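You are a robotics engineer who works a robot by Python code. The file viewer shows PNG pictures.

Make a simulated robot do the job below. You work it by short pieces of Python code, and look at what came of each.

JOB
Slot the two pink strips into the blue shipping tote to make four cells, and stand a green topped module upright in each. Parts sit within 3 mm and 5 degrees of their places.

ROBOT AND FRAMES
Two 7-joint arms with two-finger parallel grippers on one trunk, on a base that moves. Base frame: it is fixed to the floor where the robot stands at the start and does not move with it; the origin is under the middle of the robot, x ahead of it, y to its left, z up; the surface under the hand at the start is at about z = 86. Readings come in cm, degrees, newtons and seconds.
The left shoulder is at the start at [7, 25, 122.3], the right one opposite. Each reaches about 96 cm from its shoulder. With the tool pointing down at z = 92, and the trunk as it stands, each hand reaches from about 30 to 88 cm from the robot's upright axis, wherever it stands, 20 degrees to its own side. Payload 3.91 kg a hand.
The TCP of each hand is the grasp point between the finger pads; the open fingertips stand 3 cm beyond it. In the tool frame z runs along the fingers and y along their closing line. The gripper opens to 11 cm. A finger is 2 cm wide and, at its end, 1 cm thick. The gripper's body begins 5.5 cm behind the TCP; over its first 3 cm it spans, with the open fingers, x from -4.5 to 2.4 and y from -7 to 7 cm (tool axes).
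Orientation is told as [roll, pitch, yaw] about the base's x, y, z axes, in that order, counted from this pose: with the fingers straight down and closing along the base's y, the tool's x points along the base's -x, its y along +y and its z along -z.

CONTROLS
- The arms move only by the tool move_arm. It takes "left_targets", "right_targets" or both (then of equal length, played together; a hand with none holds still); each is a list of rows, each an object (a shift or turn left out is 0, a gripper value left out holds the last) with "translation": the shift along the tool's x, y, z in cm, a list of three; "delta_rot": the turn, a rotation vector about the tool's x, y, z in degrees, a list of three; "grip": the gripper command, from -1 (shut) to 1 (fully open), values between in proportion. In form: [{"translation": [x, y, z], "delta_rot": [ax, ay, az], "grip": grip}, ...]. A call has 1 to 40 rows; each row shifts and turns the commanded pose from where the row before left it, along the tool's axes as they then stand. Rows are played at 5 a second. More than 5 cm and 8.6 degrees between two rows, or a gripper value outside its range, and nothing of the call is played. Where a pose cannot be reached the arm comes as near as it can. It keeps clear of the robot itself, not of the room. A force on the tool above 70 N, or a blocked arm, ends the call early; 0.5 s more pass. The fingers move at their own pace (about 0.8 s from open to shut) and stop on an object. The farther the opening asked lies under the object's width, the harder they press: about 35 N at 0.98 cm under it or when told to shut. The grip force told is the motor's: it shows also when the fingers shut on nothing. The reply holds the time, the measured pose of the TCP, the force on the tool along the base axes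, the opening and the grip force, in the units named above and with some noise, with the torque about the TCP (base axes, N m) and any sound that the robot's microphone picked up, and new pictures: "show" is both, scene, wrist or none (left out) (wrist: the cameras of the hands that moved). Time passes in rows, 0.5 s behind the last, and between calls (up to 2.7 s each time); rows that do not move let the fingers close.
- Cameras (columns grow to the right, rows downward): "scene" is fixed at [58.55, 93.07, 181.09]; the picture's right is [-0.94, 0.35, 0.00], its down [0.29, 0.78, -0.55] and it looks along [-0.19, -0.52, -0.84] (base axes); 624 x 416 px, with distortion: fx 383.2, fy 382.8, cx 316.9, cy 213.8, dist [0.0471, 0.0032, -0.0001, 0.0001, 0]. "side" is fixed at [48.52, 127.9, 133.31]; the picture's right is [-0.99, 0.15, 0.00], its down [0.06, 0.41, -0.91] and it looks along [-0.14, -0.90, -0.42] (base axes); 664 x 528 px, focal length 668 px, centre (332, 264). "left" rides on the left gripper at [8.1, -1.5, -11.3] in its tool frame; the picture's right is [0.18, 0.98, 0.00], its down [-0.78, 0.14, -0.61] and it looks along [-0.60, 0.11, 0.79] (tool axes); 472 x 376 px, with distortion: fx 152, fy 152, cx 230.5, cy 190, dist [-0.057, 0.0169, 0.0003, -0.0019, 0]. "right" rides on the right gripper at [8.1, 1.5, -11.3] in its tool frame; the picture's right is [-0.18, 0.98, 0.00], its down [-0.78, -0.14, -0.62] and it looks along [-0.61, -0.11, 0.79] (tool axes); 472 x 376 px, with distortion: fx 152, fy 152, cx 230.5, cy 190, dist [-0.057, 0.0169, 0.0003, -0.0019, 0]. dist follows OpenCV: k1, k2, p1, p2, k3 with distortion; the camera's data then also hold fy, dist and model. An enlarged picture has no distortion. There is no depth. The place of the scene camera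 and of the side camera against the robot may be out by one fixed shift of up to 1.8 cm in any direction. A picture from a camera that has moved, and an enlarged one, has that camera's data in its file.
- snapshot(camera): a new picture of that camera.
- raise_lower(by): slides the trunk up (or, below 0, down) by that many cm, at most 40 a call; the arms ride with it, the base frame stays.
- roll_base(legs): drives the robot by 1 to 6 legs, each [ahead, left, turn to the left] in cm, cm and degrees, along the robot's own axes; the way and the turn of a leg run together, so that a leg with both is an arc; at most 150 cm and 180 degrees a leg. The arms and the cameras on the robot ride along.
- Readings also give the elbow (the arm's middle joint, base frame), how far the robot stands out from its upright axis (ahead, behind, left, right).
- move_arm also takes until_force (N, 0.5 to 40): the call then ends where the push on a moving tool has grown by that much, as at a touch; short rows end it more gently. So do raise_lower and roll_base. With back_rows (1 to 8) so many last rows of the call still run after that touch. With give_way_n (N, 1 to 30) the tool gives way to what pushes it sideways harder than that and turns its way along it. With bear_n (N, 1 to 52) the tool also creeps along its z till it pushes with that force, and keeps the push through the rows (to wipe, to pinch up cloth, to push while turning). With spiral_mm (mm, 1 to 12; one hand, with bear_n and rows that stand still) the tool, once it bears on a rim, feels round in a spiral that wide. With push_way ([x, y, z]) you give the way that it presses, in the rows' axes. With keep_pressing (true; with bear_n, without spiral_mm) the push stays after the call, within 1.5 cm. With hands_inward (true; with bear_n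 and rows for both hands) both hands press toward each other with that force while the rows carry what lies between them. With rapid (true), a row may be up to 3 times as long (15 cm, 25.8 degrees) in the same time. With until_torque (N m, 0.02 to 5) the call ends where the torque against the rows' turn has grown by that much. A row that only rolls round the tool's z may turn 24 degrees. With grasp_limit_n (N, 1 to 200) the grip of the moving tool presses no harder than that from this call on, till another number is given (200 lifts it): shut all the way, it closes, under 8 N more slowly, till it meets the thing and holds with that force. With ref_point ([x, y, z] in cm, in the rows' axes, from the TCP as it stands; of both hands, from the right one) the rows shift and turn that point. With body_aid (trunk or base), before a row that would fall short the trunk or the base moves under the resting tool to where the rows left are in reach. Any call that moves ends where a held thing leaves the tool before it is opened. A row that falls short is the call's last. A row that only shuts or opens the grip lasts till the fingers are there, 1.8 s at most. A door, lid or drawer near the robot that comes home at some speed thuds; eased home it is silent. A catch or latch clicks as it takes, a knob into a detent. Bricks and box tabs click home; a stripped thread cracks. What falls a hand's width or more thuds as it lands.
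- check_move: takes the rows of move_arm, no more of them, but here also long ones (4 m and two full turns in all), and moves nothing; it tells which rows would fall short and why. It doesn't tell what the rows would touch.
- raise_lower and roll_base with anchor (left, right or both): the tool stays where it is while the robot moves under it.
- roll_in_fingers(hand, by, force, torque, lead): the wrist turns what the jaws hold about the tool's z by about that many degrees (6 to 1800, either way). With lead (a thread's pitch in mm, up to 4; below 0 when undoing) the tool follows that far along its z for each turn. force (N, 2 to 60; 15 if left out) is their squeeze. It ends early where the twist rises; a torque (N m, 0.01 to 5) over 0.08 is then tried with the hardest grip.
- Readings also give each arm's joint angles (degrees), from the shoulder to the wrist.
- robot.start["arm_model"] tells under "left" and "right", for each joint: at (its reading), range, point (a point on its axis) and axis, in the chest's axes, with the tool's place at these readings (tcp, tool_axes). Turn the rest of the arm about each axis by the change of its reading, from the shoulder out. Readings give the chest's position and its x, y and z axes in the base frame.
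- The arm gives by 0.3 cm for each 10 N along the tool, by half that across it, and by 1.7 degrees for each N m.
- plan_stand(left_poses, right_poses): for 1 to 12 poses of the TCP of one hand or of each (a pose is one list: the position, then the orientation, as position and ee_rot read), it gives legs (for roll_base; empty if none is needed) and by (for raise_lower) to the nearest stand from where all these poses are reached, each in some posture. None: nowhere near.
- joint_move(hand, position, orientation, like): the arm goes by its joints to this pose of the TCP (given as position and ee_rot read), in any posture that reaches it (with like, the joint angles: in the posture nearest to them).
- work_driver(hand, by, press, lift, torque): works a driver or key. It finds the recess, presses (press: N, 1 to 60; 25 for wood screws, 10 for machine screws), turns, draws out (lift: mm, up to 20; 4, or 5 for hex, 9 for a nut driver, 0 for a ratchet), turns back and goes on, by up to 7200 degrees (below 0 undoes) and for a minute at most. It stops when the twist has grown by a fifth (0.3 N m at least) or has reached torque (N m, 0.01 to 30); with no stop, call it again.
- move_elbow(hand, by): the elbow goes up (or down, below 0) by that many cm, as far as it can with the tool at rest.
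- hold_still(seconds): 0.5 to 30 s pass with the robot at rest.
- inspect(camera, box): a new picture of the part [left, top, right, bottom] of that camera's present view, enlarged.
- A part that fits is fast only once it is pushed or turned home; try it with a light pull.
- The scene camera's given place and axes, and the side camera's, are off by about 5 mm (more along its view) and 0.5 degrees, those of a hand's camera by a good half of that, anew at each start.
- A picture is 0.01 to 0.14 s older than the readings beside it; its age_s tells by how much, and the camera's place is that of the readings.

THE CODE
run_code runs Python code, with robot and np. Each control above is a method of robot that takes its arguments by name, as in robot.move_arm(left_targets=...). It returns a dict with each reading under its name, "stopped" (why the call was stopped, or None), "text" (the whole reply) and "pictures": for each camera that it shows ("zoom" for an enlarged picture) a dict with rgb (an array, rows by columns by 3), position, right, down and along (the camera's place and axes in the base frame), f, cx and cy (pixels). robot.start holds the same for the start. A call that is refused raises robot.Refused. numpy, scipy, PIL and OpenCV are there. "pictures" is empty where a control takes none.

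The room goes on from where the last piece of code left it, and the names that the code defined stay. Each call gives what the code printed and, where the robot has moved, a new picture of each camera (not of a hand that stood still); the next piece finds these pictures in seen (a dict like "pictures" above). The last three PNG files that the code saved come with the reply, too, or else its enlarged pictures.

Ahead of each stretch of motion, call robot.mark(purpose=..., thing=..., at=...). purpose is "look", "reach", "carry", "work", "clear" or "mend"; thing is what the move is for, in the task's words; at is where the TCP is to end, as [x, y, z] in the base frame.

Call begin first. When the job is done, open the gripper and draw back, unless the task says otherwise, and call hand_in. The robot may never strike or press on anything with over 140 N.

Request:
begin()

```text
The code runs in /workdir/runs/start0.
time: 0.0
left_position: [33.76, 46.96, 118.27]
left_ee_rot: [0.0, 0.0, -0.1]
left_contact_force: [0.7, 0.3, 0.0]
left_moment: [-0.04, 0.0, -0.02]
left_finger_gap: 10.99
left_grip_force: 0.0
left_joint angles: [-53.8, 84.5, 84.2, 128.2, 107.0, -115.4, 36.7]
left_elbow: [5.35, 64.99, 121.54]
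right_position: [56.14, 6.78, 116.94]
right_ee_rot: [-0.1, 0.1, 0.0]
right_contact_force: [0.2, 0.8, -0.5]
right_moment: [0.02, -0.01, 0.01]
right_finger_gap: 10.99
right_grip_force: 0.1
right_joint angles: [86.1, 3.9, -63.8, 84.8, 83.1, -115.3, 78.4]
right_elbow: [46.93, -25.96, 120.62]
trunk travel left (down, up): [-65.8, 28.2]
robot x, y, heading: [0.18, 0.08, 0.0]
stands out: [60.7, 29.0, 72.5, 33.2]
chest position: [0.47, 0.32, 122.36]
chest axes: [[1.0, 0.0, -0.0031], [0.0, 1.0, -0.002], [0.0031, 0.002, 1.0]]
at 0 s; pictures: scene, right, left, side
```

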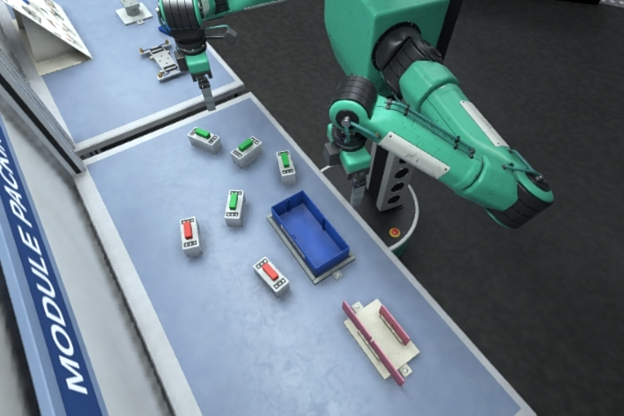

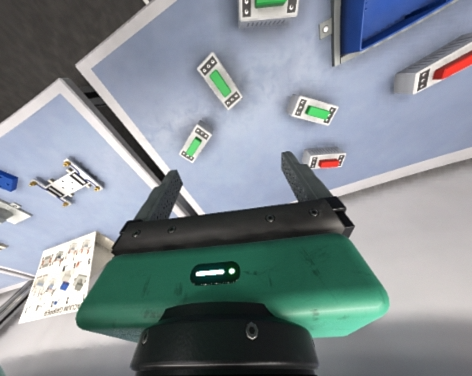

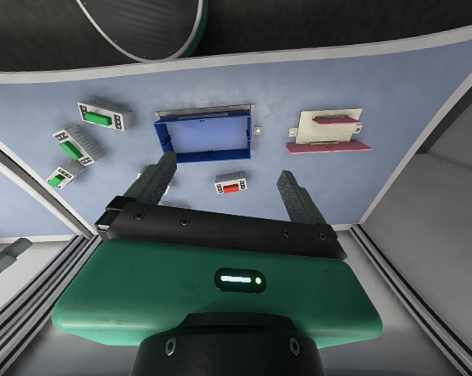

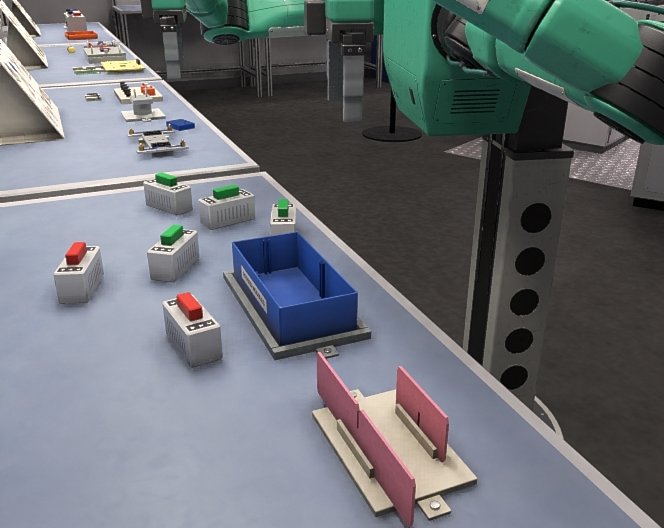

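```python
print(robot.start.keys())
for k,v in robot.start['pictures'].items():
    print(k,{a:b for a,b in v.items() if a!='rgb'})
print(robot.start['arm_model'])
a=robot.inspect(camera='side',box=[290,330,490,528])
b=robot.inspect(camera='side',box=[210,215,390,375])
c=robot.inspect(camera='scene',box=[255,180,365,290])
print(a['text'])
print({k:v for k,v in a['pictures']['zoom'].items() if k!='rgb'}, a['pictures']['zoom']['rgb'].shape)
```

```text
dict_keys(['stopped', 'text', 'time', 'left_position', 'left_ee_rot', 'left_contact_force', 'left_moment', 'left_finger_gap', 'left_grip_force', 'left_joint angles', 'left_elbow', 'right_position', 'right_ee_rot', 'right_contact_force', 'right_moment', 'right_finger_gap', 'right_grip_force', 'right_joint angles', 'right_elbow', 'trunk travel left (down, up)', 'robot x, y, heading', 'stands out', 'chest position', 'chest axes', 'pictures', 'arm_model'])
scene {'position': array([ 58.55,  93.07, 181.09]), 'right': array([-0.9383,  0.3458,  0.    ]), 'down': array([ 0.2889,  0.7838, -0.5498]), 'along': array([-0.1901, -0.5158, -0.8353]), 'f': 383.2, 'cx': 316.9, 'cy': 213.8, 'fy': 382.8, 'dist': array([ 0.0471,  0.0032, -0.0001,  0.0001,  0.    ]), 'model': 'radial', 'age_s': 0.085}
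right {'position': array([ 48.03,   8.23, 128.34]), 'right': array([ 0.1779,  0.984 , -0.001 ]), 'down': array([ 0.7763, -0.1397,  0.6147]), 'along': array([ 0.6048, -0.1102, -0.7887]), 'f': 152.0, 'cx': 230.5, 'cy': 190.0, 'fy': 152.0, 'dist': array([-0.057 ,  0.0169,  0.0003, -0.0019,  0.    ]), 'model': 'radial', 'age_s': 0.029}
left {'position': array([ 25.74,  45.64, 129.6 ]), 'right': array([-1.774e-01,  9.841e-01, -2.000e-04]), 'down': array([0.7769, 0.1402, 0.6138]), 'along': array([ 0.6042,  0.1087, -0.7895]), 'f': 152.0, 'cx': 230.5, 'cy': 190.0, 'fy': 152.0, 'dist': array([-0.057 ,  0.0169,  0.0003, -0.0019,  0.    ]), 'model': 'radial', 'age_s': 0.041}
side {'position': array([ 48.52, 127.9 , 133.31]), 'right': array([-0.9883,  0.1524,  0.    ]), 'down': array([ 0.0638,  0.4138, -0.9081]), 'along': array([-0.1384, -0.8975, -0.4187]), 'f': 667.6, 'cx': 332.0, 'cy': 264.0, 'age_s': 0.062}
{'left': {'at': [-53.84, 84.53, 84.2, 128.16, 107.04, -115.39, 36.67], 'range': [[-66.0, 170.0], [-23.0, 147.0], [-147.0, 147.0], [2.0, 144.0], [-164.0, 164.0], [-115.0, 115.0], [-172.0, 172.0]], 'point': [[6.62, 17.19, 0.09], [6.62, 24.75, 0.1], [5.7, 36.7, -0.55], [5.26, 64.76, -1.06], [14.75, 60.03, 4.58], [32.91, 46.41, 15.43], [32.94, 46.43, 9.93]], 'axis': [[0.0, -1.0, -0.002], [0.5925, 0.0016, -0.8055], [0.0768, -0.9956, 0.0545], [0.5085, -0.0079, -0.861], [-0.7218, 0.5413, -0.4312], [-0.5979, -0.8016, -0.0055], [-0.0054, -0.0028, 1.0]], 'slides': [False, False, False, False, False, False, False], 'tcp': [33.01, 46.47, -3.57], 'tool_axes': [[-1.0, 0.0009, -0.0054], [0.0009, 1.0, 0.0028], [0.0054, 0.0028, -1.0]]}, 'right': {'at': [86.15, 3.9, -63.8, 84.78, 83.11, -115.29, 78.41], 'range': [[-66.0, 170.0], [-23.0, 147.0], [-147.0, 147.0], [2.0, 144.0], [-164.0, 164.0], [-115.0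, 115.0], [-172.0, 172.0]], 'point': [[6.62, -17.69, 0.02], [6.62, -25.25, 0.0], [18.57, -26.06, -0.77], [46.62, -26.18, -1.68], [50.71, -16.0, 3.21], [55.23, 6.25, 14.05], [55.26, 6.27, 8.55]], 'axis': [[0.0, -1.0, -0.002], [-0.0641, 0.002, -0.9979], [0.9956, -0.0679, -0.0641], [0.0275, -0.4423, 0.8965], [0.1795, 0.8844, 0.4308], [0.9796, -0.201, 0.0046], [0.0053, 0.003, -1.0]], 'slides': [False, False, False, False, False, False, False], 'tcp': [55.33, 6.31, -4.95], 'tool_axes': [[-1.0, 0.0001, -0.0053], [0.0, 1.0, 0.003], [0.0053, 0.003, -1.0]]}}
2.67 times; it has an f, cx and cy of its own
{'position': array([ 48.52, 127.9 , 133.31]), 'right': array([-0.9883,  0.1524,  0.    ]), 'down': array([ 0.0638,  0.4138, -0.9081]), 'along': array([-0.1384, -0.8975, -0.4187]), 'f': 1780.2, 'cx': 177.3, 'cy': -176.0, 'age_s': 0.062} (528, 664, 3)
at 0 s; pictures: 002_zoom.png, 003_zoom.png, 004_zoom.png
```

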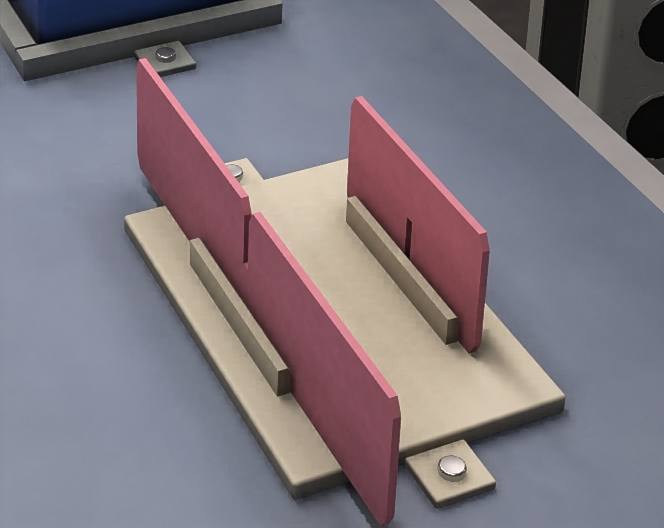

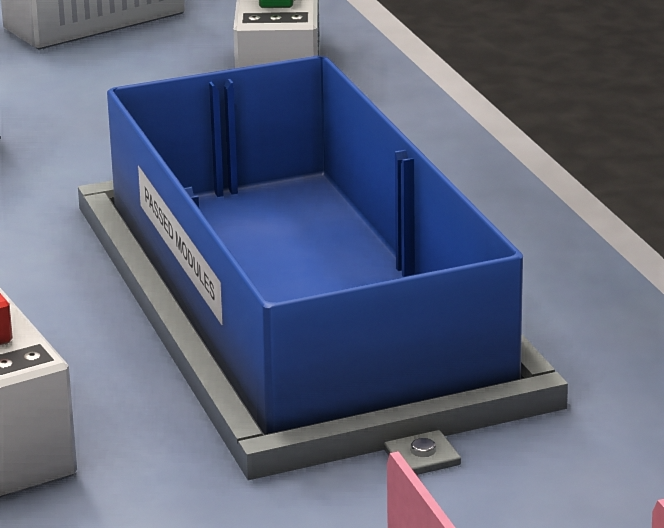

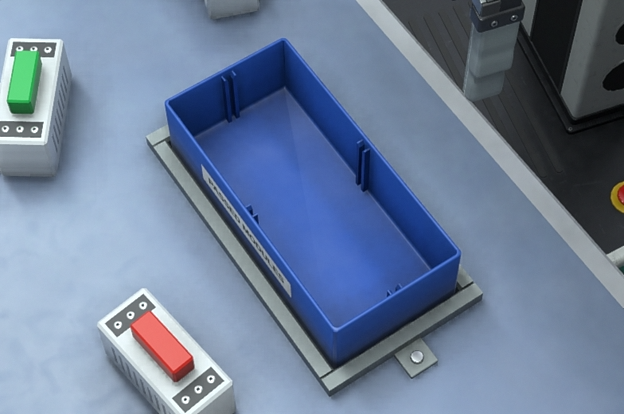

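```python
import cv2, pickle
from PIL import Image
from scipy.spatial.transform import Rotation as Rot
from scipy.optimize import least_squares
P={}
P['side_rack']=a['pictures']['zoom'];P['side_tote']=b['pictures']['zoom'];P['scene_tote']=c['pictures']['zoom']
def zoom(cam,box,name=None):
    r=robot.inspect(camera=cam,box=[int(x) for x in box]); p=r['pictures']['zoom']
    if name: P[name]=p
    return p
zoom('scene',[325,285,445,395],'scene_rack')
zoom('left',[145,90,275,180],'left_tote')
zoom('left',[278,90,388,175],'left_rack')
for k,v in P.items(): print(k,v['f'],v['cx'],v['cy'],v['rgb'].shape)
```

```text
side_rack 1780.2 177.3 -176.0 (528, 664, 3)
side_tote 2203.0 437.6 161.7 (528, 664, 3)
scene_tote 1442.4 337.8 127.2 (414, 624, 3)
scene_rack 1457.5 54.8 -269.2 (414, 624, 3)
left_tote 534.9 310.1 387.8 (376, 472, 3)
left_rack 603.1 -189.9 427.6 (376, 472, 3)
at 0 s; pictures: 005_zoom.png, 006_zoom.png, 007_zoom.png
```

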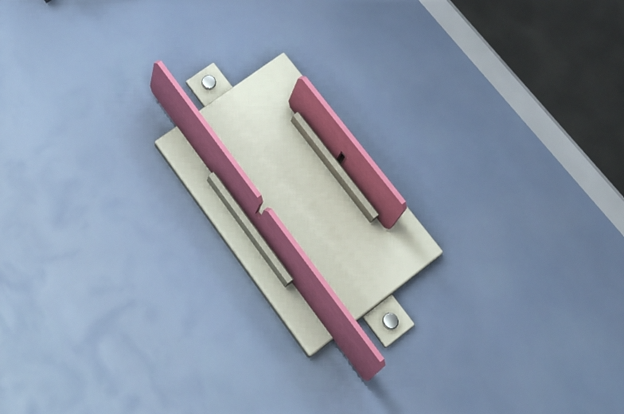

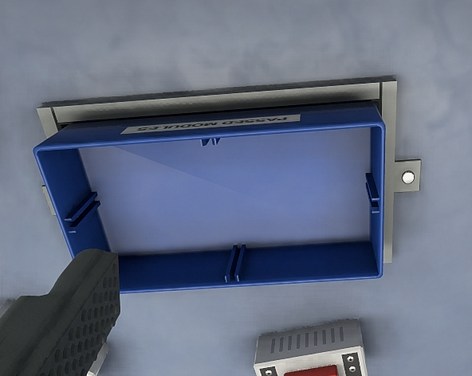

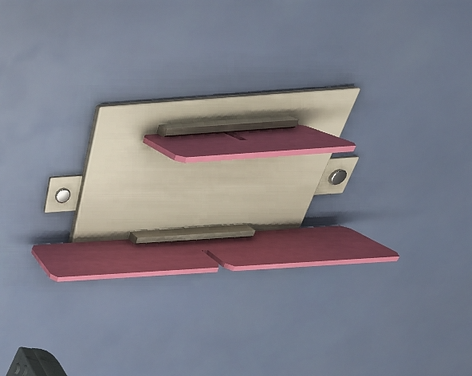

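```python
np.set_printoptions(precision=2,suppress=True,linewidth=150)
def ray(p,u,v):
    fx=p['f'];fy=p.get('fy',fx)
    if 'dist' in p and p['dist'] is not None:
        K=np.array([[fx,0,p['cx']],[0,fy,p['cy']],[0,0,1.]])
        x,y=cv2.undistortPoints(np.array([[[u,v]]],float),K,np.array(p['dist'],float))[0,0]
    else: x=(u-p['cx'])/fx;y=(v-p['cy'])/fy
    d=x*np.array(p['right'])+y*np.array(p['down'])+np.array(p['along'])
    return np.array(p['position'],float),d/np.linalg.norm(d)
def proj(p,X):
    X=np.atleast_2d(np.array(X,float))-p['position']
    c=np.stack([X@p['right'],X@p['down'],X@p['along']],1)
    fx=p['f'];fy=p.get('fy',fx)
    K=np.array([[fx,0,p['cx']],[0,fy,p['cy']],[0,0,1.]])
    d=np.array(p['dist'],float) if 'dist' in p and p['dist'] is not None else np.zeros(5)
    return cv2.projectPoints(c,np.zeros(3),np.zeros(3),K,d)[0][:,0]
def onz(p,u,v,z):
    o,d=ray(p,u,v);return o+d*(z-o[2])/d[2]
def tri(obs):
    A=np.zeros((3,3));b=np.zeros(3);rs=[]
    for p,u,v in obs:
        if isinstance(p,str):p=P[p]
        o,d=ray(p,u,v);M=np.eye(3)-np.outer(d,d);A+=M;b+=M@o;rs.append((o,M))
    X=np.linalg.solve(A,b)
    return X,np.array([np.linalg.norm(M@(X-o)) for o,M in rs])
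pts={'A':[('side_tote',108,91),('scene_tote',165,102)],
'B':[('side_tote',322,57),('scene_tote',284,38),('left_tote',33,149)],
'C':[('side_tote',522,254),('scene_tote',461,251),('left_tote',385,121)],
'D':[('side_tote',266,306),('scene_tote',335,331),('left_tote',383,278)],
'screwT':[('side_tote',423,445),('scene_tote',417,356),('left_tote',408,178)],
'screwR1':[('side_rack',233,171),('scene_rack',209,81),('left_rack',62,196)],
'screwR2':[('side_rack',452,465),('scene_rack',391,320),('left_rack',339,177)],
'L1':[('side_rack',144,60),('scene_rack',158,62),('left_rack',56,280)],
'L2':[('side_rack',393,398),('scene_rack',381,362),('left_rack',398,259)],
'S1':[('side_rack',359,97),('scene_rack',303,76),('left_rack',184,161)],
'S2':[('side_rack',483,234),('scene_rack',403,201),('left_rack',353,150)],
}
for k,o in pts.items():
    print(k,*tri(o), '| pairs', *[tri([o[i],o[j]])[0] for i in range(len(o)) for j in range(i)])
```

```text
A [49.52 32.41 93.42] [0.24 0.24] | pairs [49.52 32.41 93.42]
B [38.78 29.2  92.65] [0.58 0.66 0.88] | pairs [39.33 29.93 93.48] [38.4  29.42 93.02] [38.85 28.15 90.36]
C [33.14 51.26 92.9 ] [0.35 0.86 1.01] | pairs [33.71 51.34 93.24] [32.71 51.37 93.17] [33.05 51.23 91.87]
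D [43.59 53.97 92.8 ] [0.4  0.71 0.93] | pairs [44.03 53.97 93.18] [43.18 54.09 93.01] [43.64 53.99 91.93]
screwT [37.74 55.08 86.8 ] [0.34 0.79 0.94] | pairs [38.23 55.11 87.13] [37.33 55.18 87.04] [37.72 55.11 85.86]
screwR1 [36.27 64.83 86.76] [0.23 0.83 0.89] | pairs [36.72 64.73 86.9 ] [35.86 64.91 86.96] [36.26 64.94 86.16]
screwR2 [31.77 82.68 86.71] [0.06 0.93 0.95] | pairs [32.17 82.44 86.48] [31.35 82.83 86.88] [31.75 82.74 86.58]
L1 [40.11 64.24 92.38] [0.29 0.81 0.85] | pairs [40.53 64.18 92.61] [39.68 64.3  92.58] [40.15 64.37 91.75]
L2 [34.88 85.1  92.32] [0.1  0.93 0.92] | pairs [35.29 84.9  92.2 ] [34.44 85.21 92.49] [34.88 85.2  92.14]
S1 [31.82 68.31 92.49] [0.17 0.89 0.86] | pairs [32.25 68.2  92.52] [31.39 68.39 92.67] [31.81 68.41 92.11]
S2 [29.52 77.48 92.43] [0.1  0.91 0.84] | pairs [29.88 77.3  92.29] [29.1  77.6  92.59] [29.54 77.53 92.29]
at 0 s; pictures: none, as the robot has not moved
```

```python
zoom('side',[290,25,420,135],'side_lf')
zoom('side',[115,0,235,100],'side_rf')
zoom('scene',[320,145,400,215],'scene_lf')
```

```text
at 0 s; pictures: 008_zoom.png, 009_zoom.png, 010_zoom.png
```

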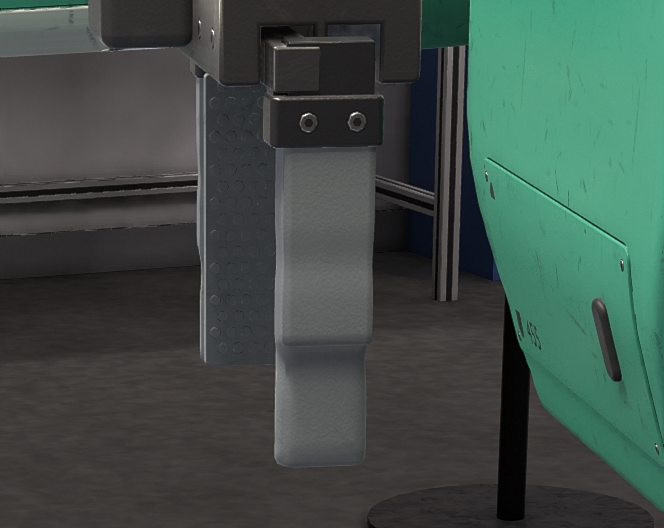

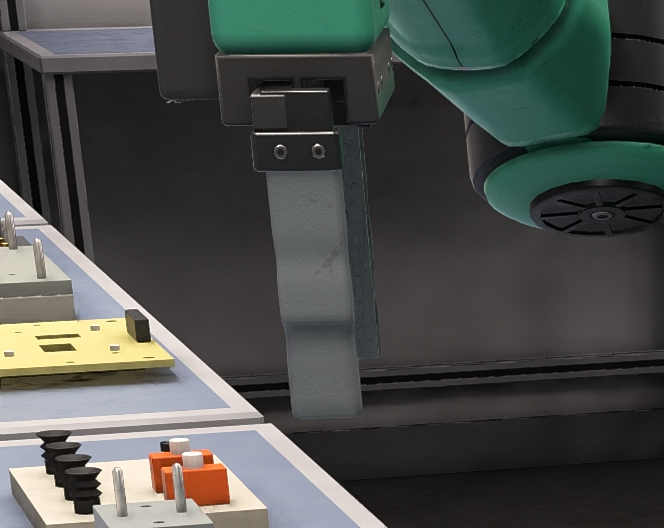

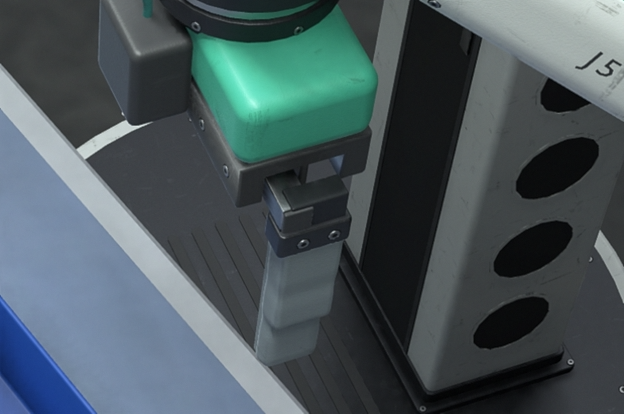

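```python
zoom('scene',[165,50,245,120],'scene_rf')
zoom('left',[110,130,340,260],'left_f')
zoom('right',[120,130,350,260],'right_f')
```

```text
at 0 s; pictures: 011_zoom.png, 012_zoom.png, 013_zoom.png
```

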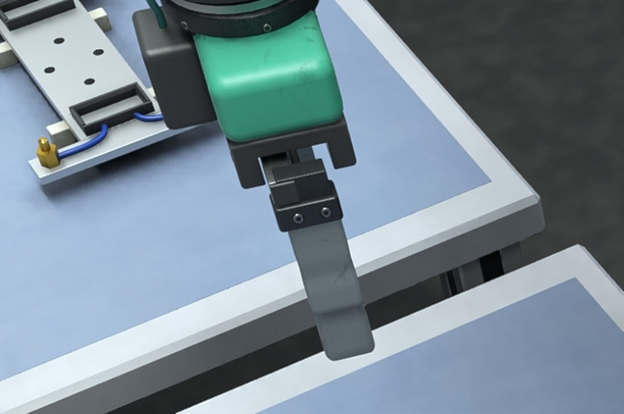

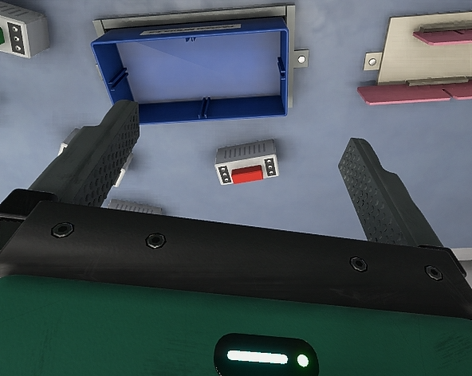

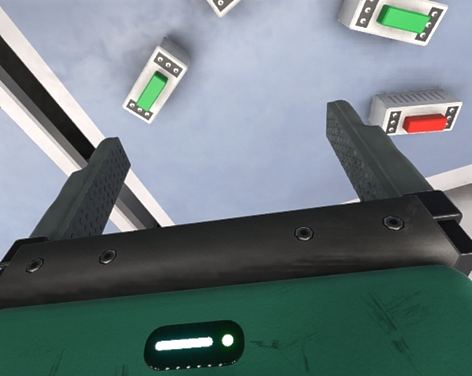

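```python
zoom('scene',[170,115,320,235],'scene_mod')
zoom('side',[130,160,310,290],'side_mod')
zoom('right',[165,0,365,175],'right_mod')
```

```text
at 0 s; pictures: 014_zoom.png, 015_zoom.png, 016_zoom.png
```

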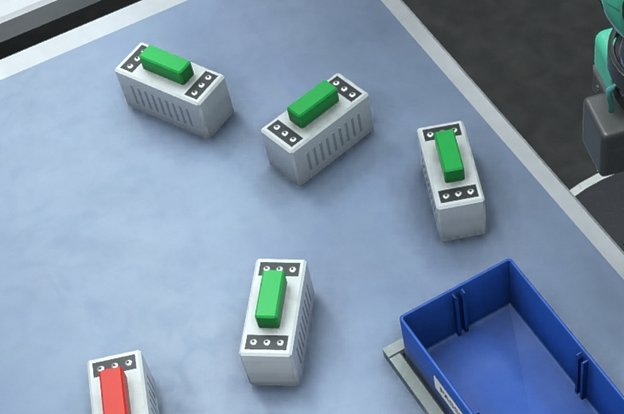

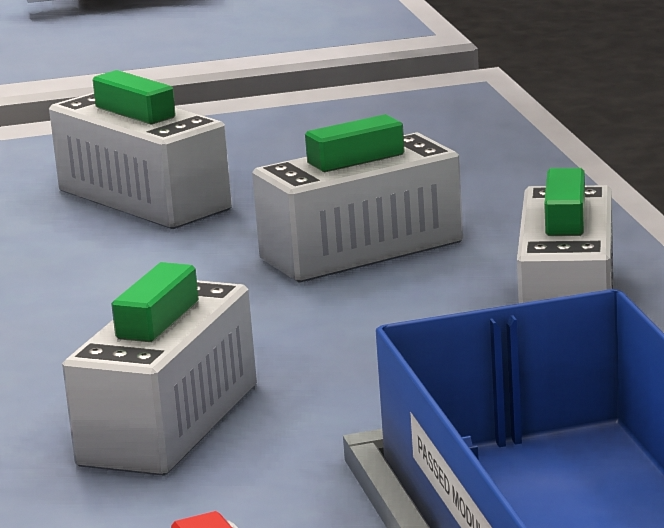

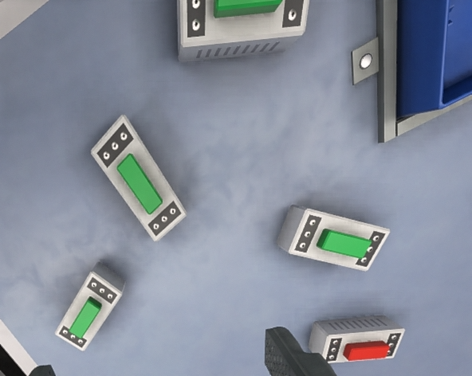

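```python
S0=robot.start['pictures']
def zoom_at(cam,X,name,mag=6,ref=None,shift=(0,0,0)):
    ref=ref or S0[cam]
    h,w=ref['rgb'].shape[:2]
    u,v=proj(ref,np.array(X)+np.array(shift))[0]
    bw=w/mag;bh=h/mag
    l=np.clip(u-bw/2,0,w-bw);t=np.clip(v-bh/2,0,h-bh)
    return zoom(cam,[round(l),round(t),round(l+bw),round(t+bh)],name)
mods={'G1':[('scene_mod',166,59),('side_mod',134,83)],'G2':[('scene_mod',313,97),('side_mod',354,127)],
'G3':[('scene_mod',450,151),('side_mod',565,186)],'G4':[('scene_mod',271,295),('side_mod',155,285)]}
M0={k:tri(o)[0] for k,o in mods.items()}
M0['R1']=tri([(S0['scene'],188,229),(S0['side'],76,250)])[0]
M0['R2']=tri([(S0['scene'],270,271),(S0['side'],190,302)])[0]
for k in M0:print(k,M0[k])
def sheet(names,fn,cols=2,scale=1.0):
    ims=[P[n]['rgb'] if isinstance(n,str) else n for n in names]
    h=max(i.shape[0] for i in ims);w=max(i.shape[1] for i in ims)
    rows=(len(ims)+cols-1)//cols
    S=np.zeros((rows*h,cols*w,3),np.uint8)
    for i,im in enumerate(ims):
        S[(i//cols)*h:(i//cols)*h+im.shape[0],(i%cols)*w:(i%cols)*w+im.shape[1]]=im
    if scale!=1:S=cv2.resize(S,None,fx=scale,fy=scale,interpolation=cv2.INTER_AREA)
    Image.fromarray(S).save(fn)
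for k in M0:
    zoom_at('scene',M0[k]-[0,0,2],'scene_'+k,6)
    zoom_at('side',M0[k]-[0,0,3],'side_'+k,6)
    zoom_at('right',M0[k]-[1.6,0,2],'right_'+k,4.5)
for k in ['G1','G2','G3','R2']:
    zoom_at('left',M0[k]-[1.6,0,2],'left_'+k,6)
sheet(['scene_'+k for k in M0],'a.png',3)
sheet(['side_'+k for k in M0],'b.png',3)
sheet(['right_'+k for k in M0]+['left_'+k for k in ['G1','G2','G3','R2']],'c.png',4)
```

```text
G1 [61.62 -2.1  94.03]
G2 [50.14  7.12 93.99]
G3 [40.43 17.37 93.89]
G4 [58.78 26.98 93.81]
R1 [72.39 31.64 93.43]
R2 [55.2  50.78 93.24]
at 0 s; pictures: a.png, b.png, c.png
```

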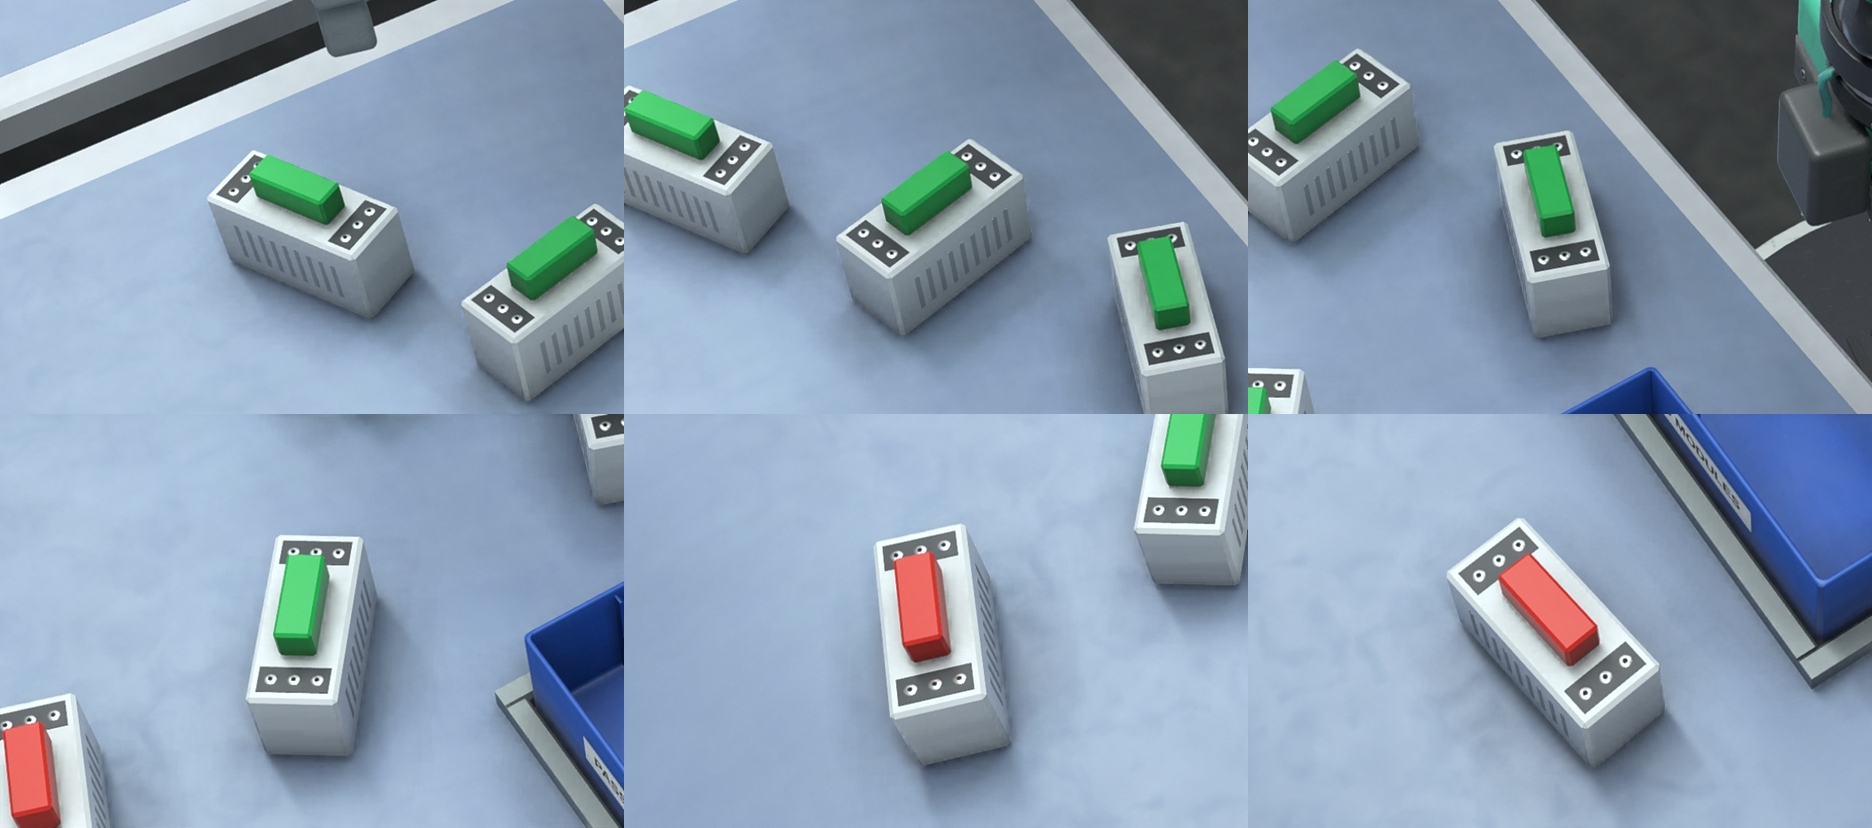

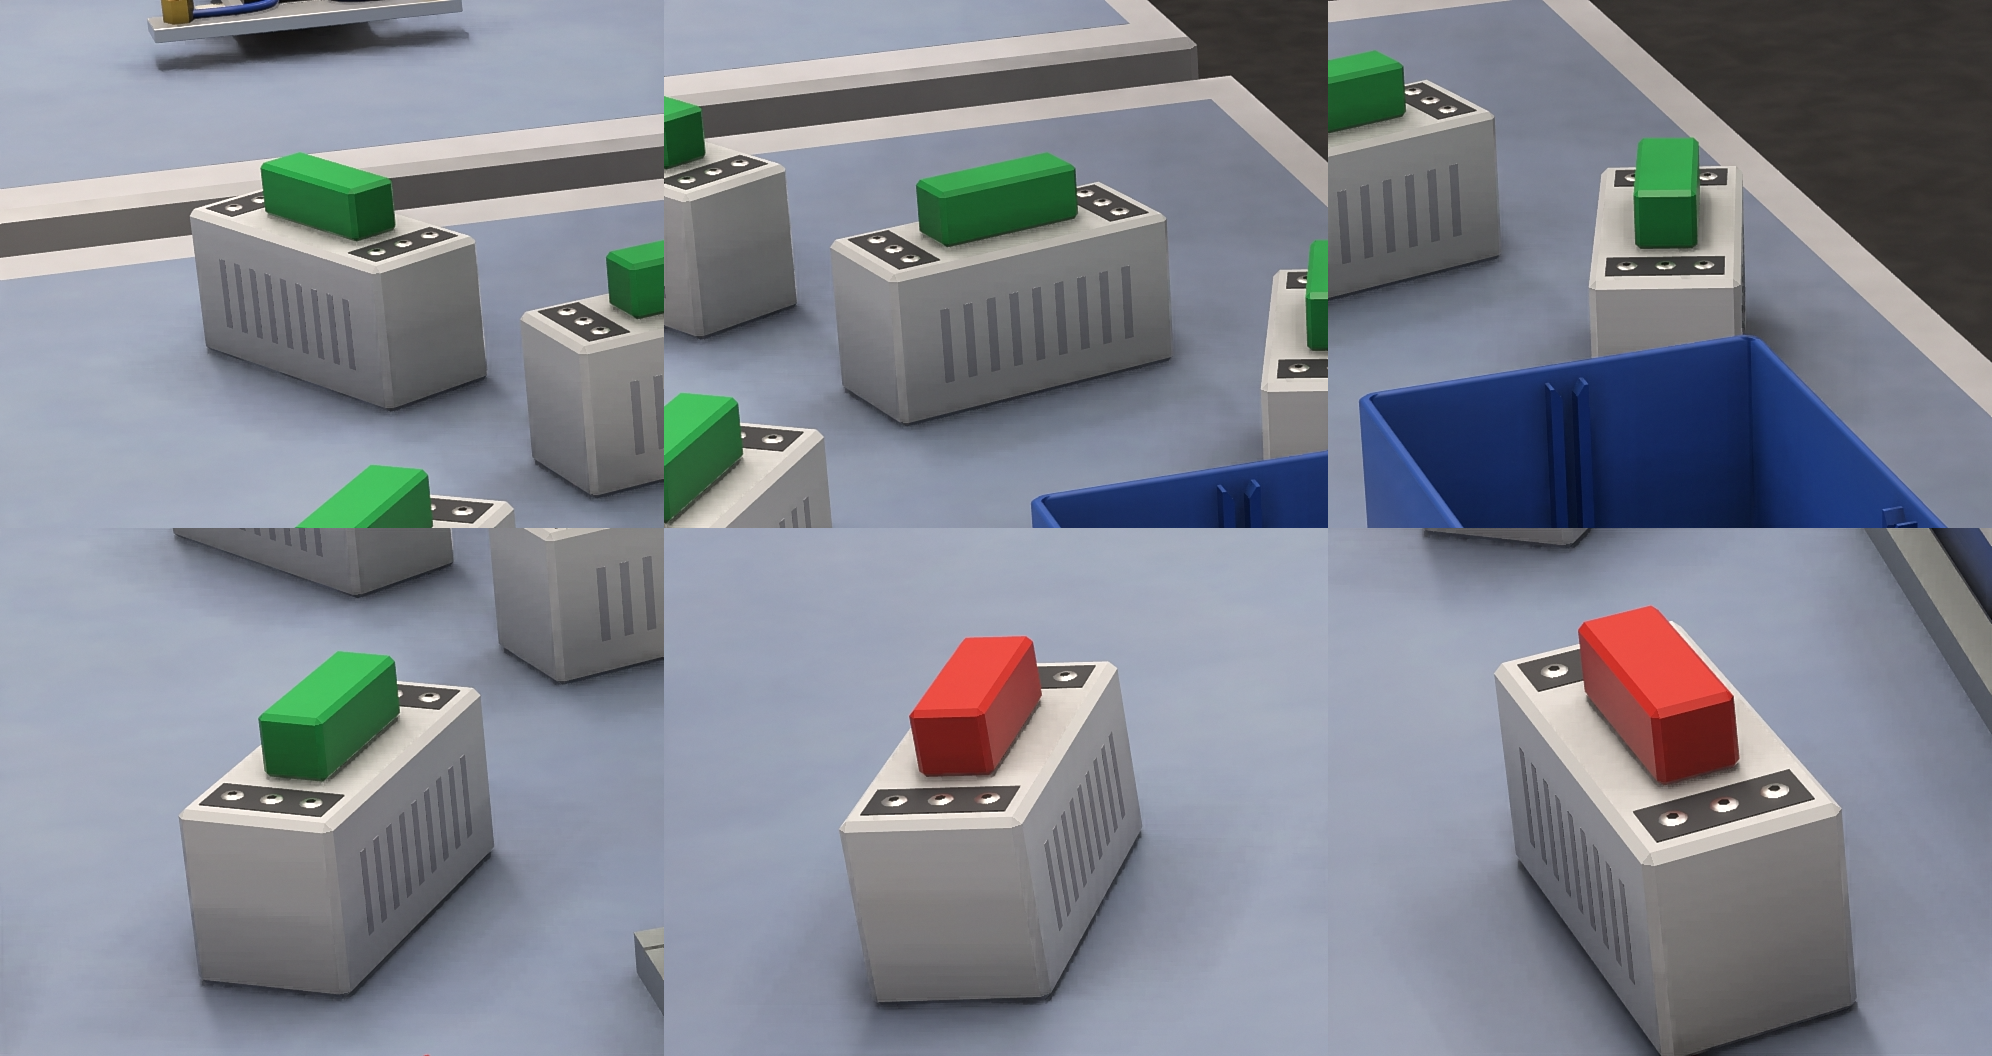

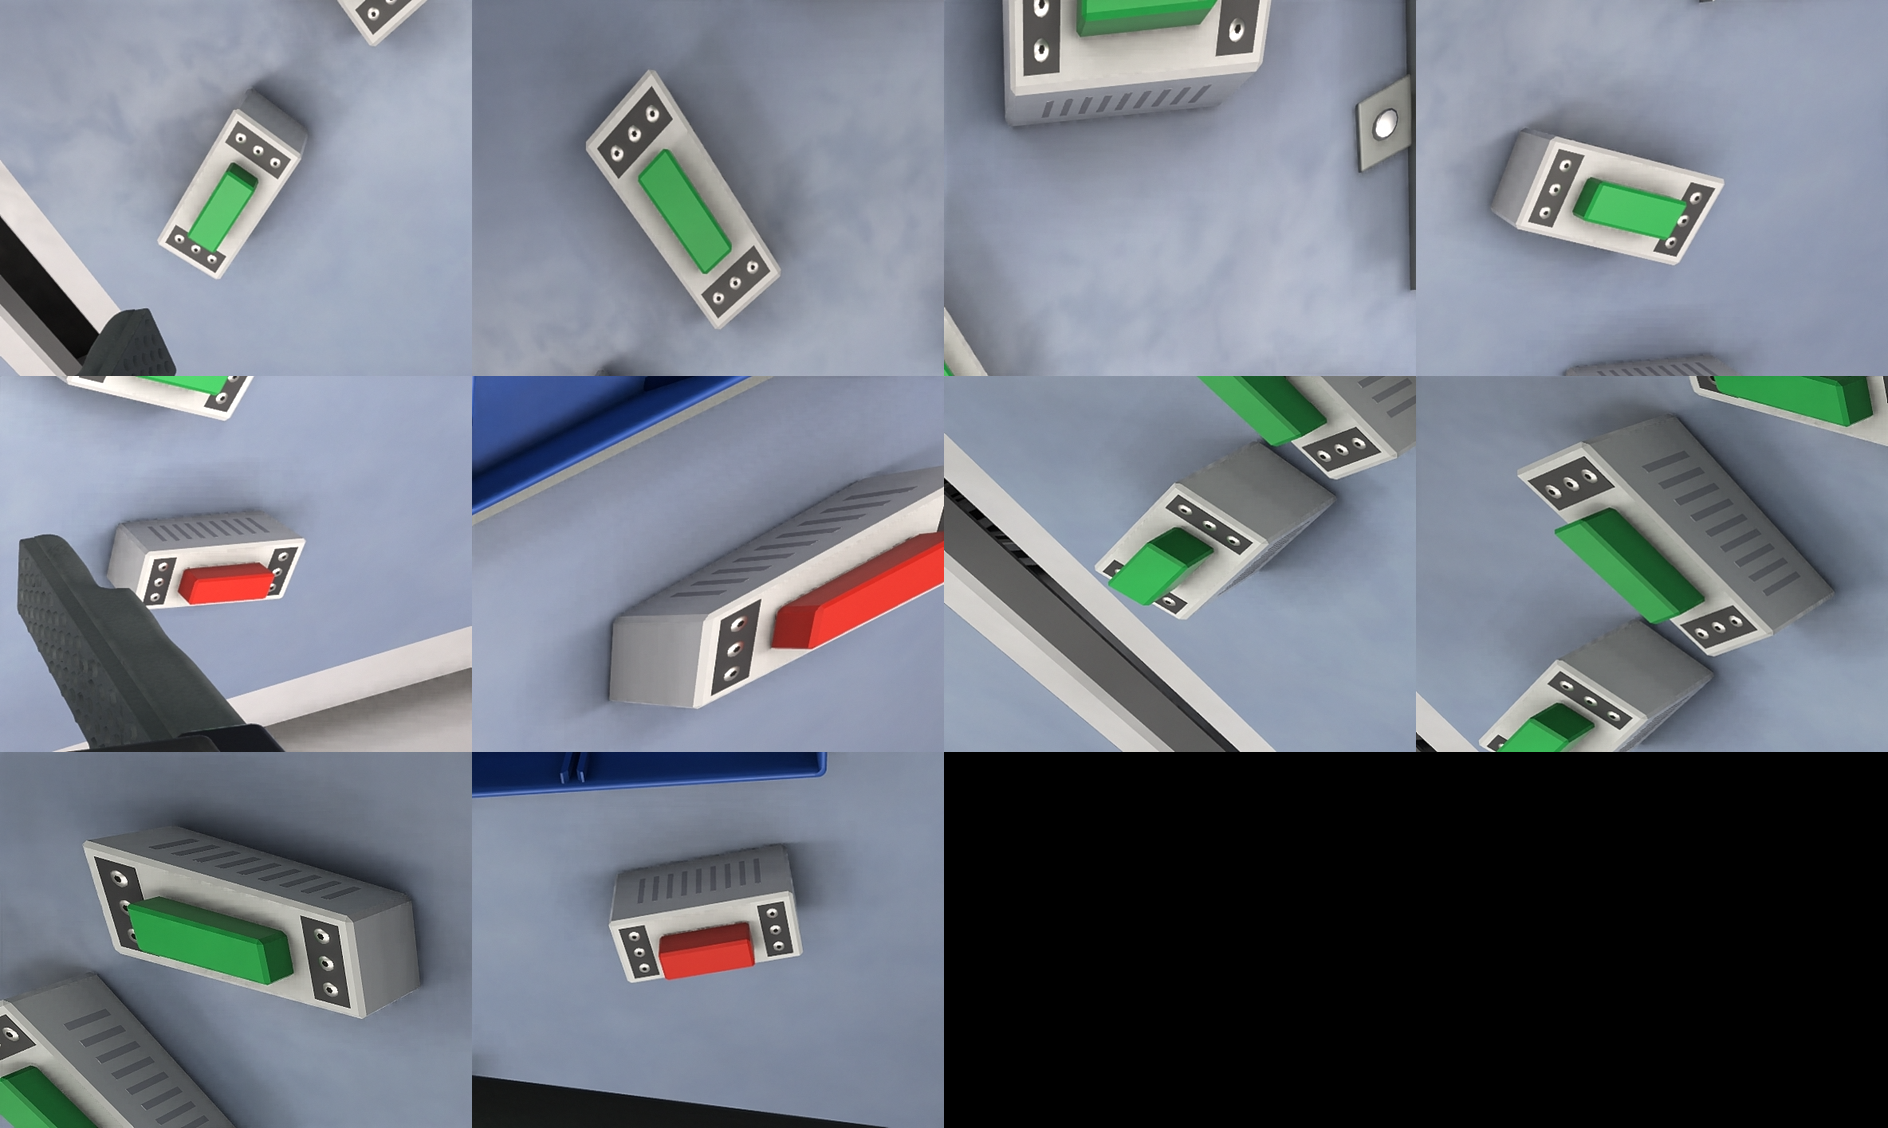

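```python
R0=np.diag([-1.,1,-1])
def Rtool(rpy): return Rot.from_euler('xyz',rpy,degrees=True).as_matrix()@R0
def rpy_of(R): return Rot.from_matrix(R@R0.T).as_euler('xyz',degrees=True)
st=robot.start
names=[]
for h in ['left','right']:
    p0=np.array(st[h+'_position']);R=Rtool(st[h+'_ee_rot'])
    for s in (-1,1):
        n=f'{h}_tip{s}';zoom_at(h,p0+R@[0.5,s*5.7,2.3],n,6);names.append(n)
        print(n,proj(P[n],[p0+R@[1,s*5.5,3],p0+R@[-1,s*5.5,3],p0+R@[1,s*6.5,3]]).ravel())
sheet(names,'a.png',2)
scr={'T1':[37.2,55.1,86.8],'T2':[44.2,27.5,86.8],'K1':[35.8,64.9,86.8],'K2':[31.3,82.8,86.8]}
names=[]
for k in ['T1','K1','K2']:
    zoom_at('left',scr[k],'left_'+k,6); zoom_at('scene',scr[k],'scene_'+k,6,shift=(1,0,0)); zoom_at('side',scr[k],'side_'+k,6,shift=(1,0,0))
    names+=['left_'+k,'scene_'+k,'side_'+k]
sheet(names,'b.png',3)
```

```text
left_tip-1 [264.07 148.31 267.91 250.51 203.21 138.19]
left_tip1 [222.69 146.19 184.33 233.07 273.44 154.64]
right_tip-1 [250.   144.28 288.6  231.08 199.15 152.68]
right_tip1 [206.54 150.78 203.19 249.62 265.53 141.03]
at 0 s; pictures: a.png, b.png
```

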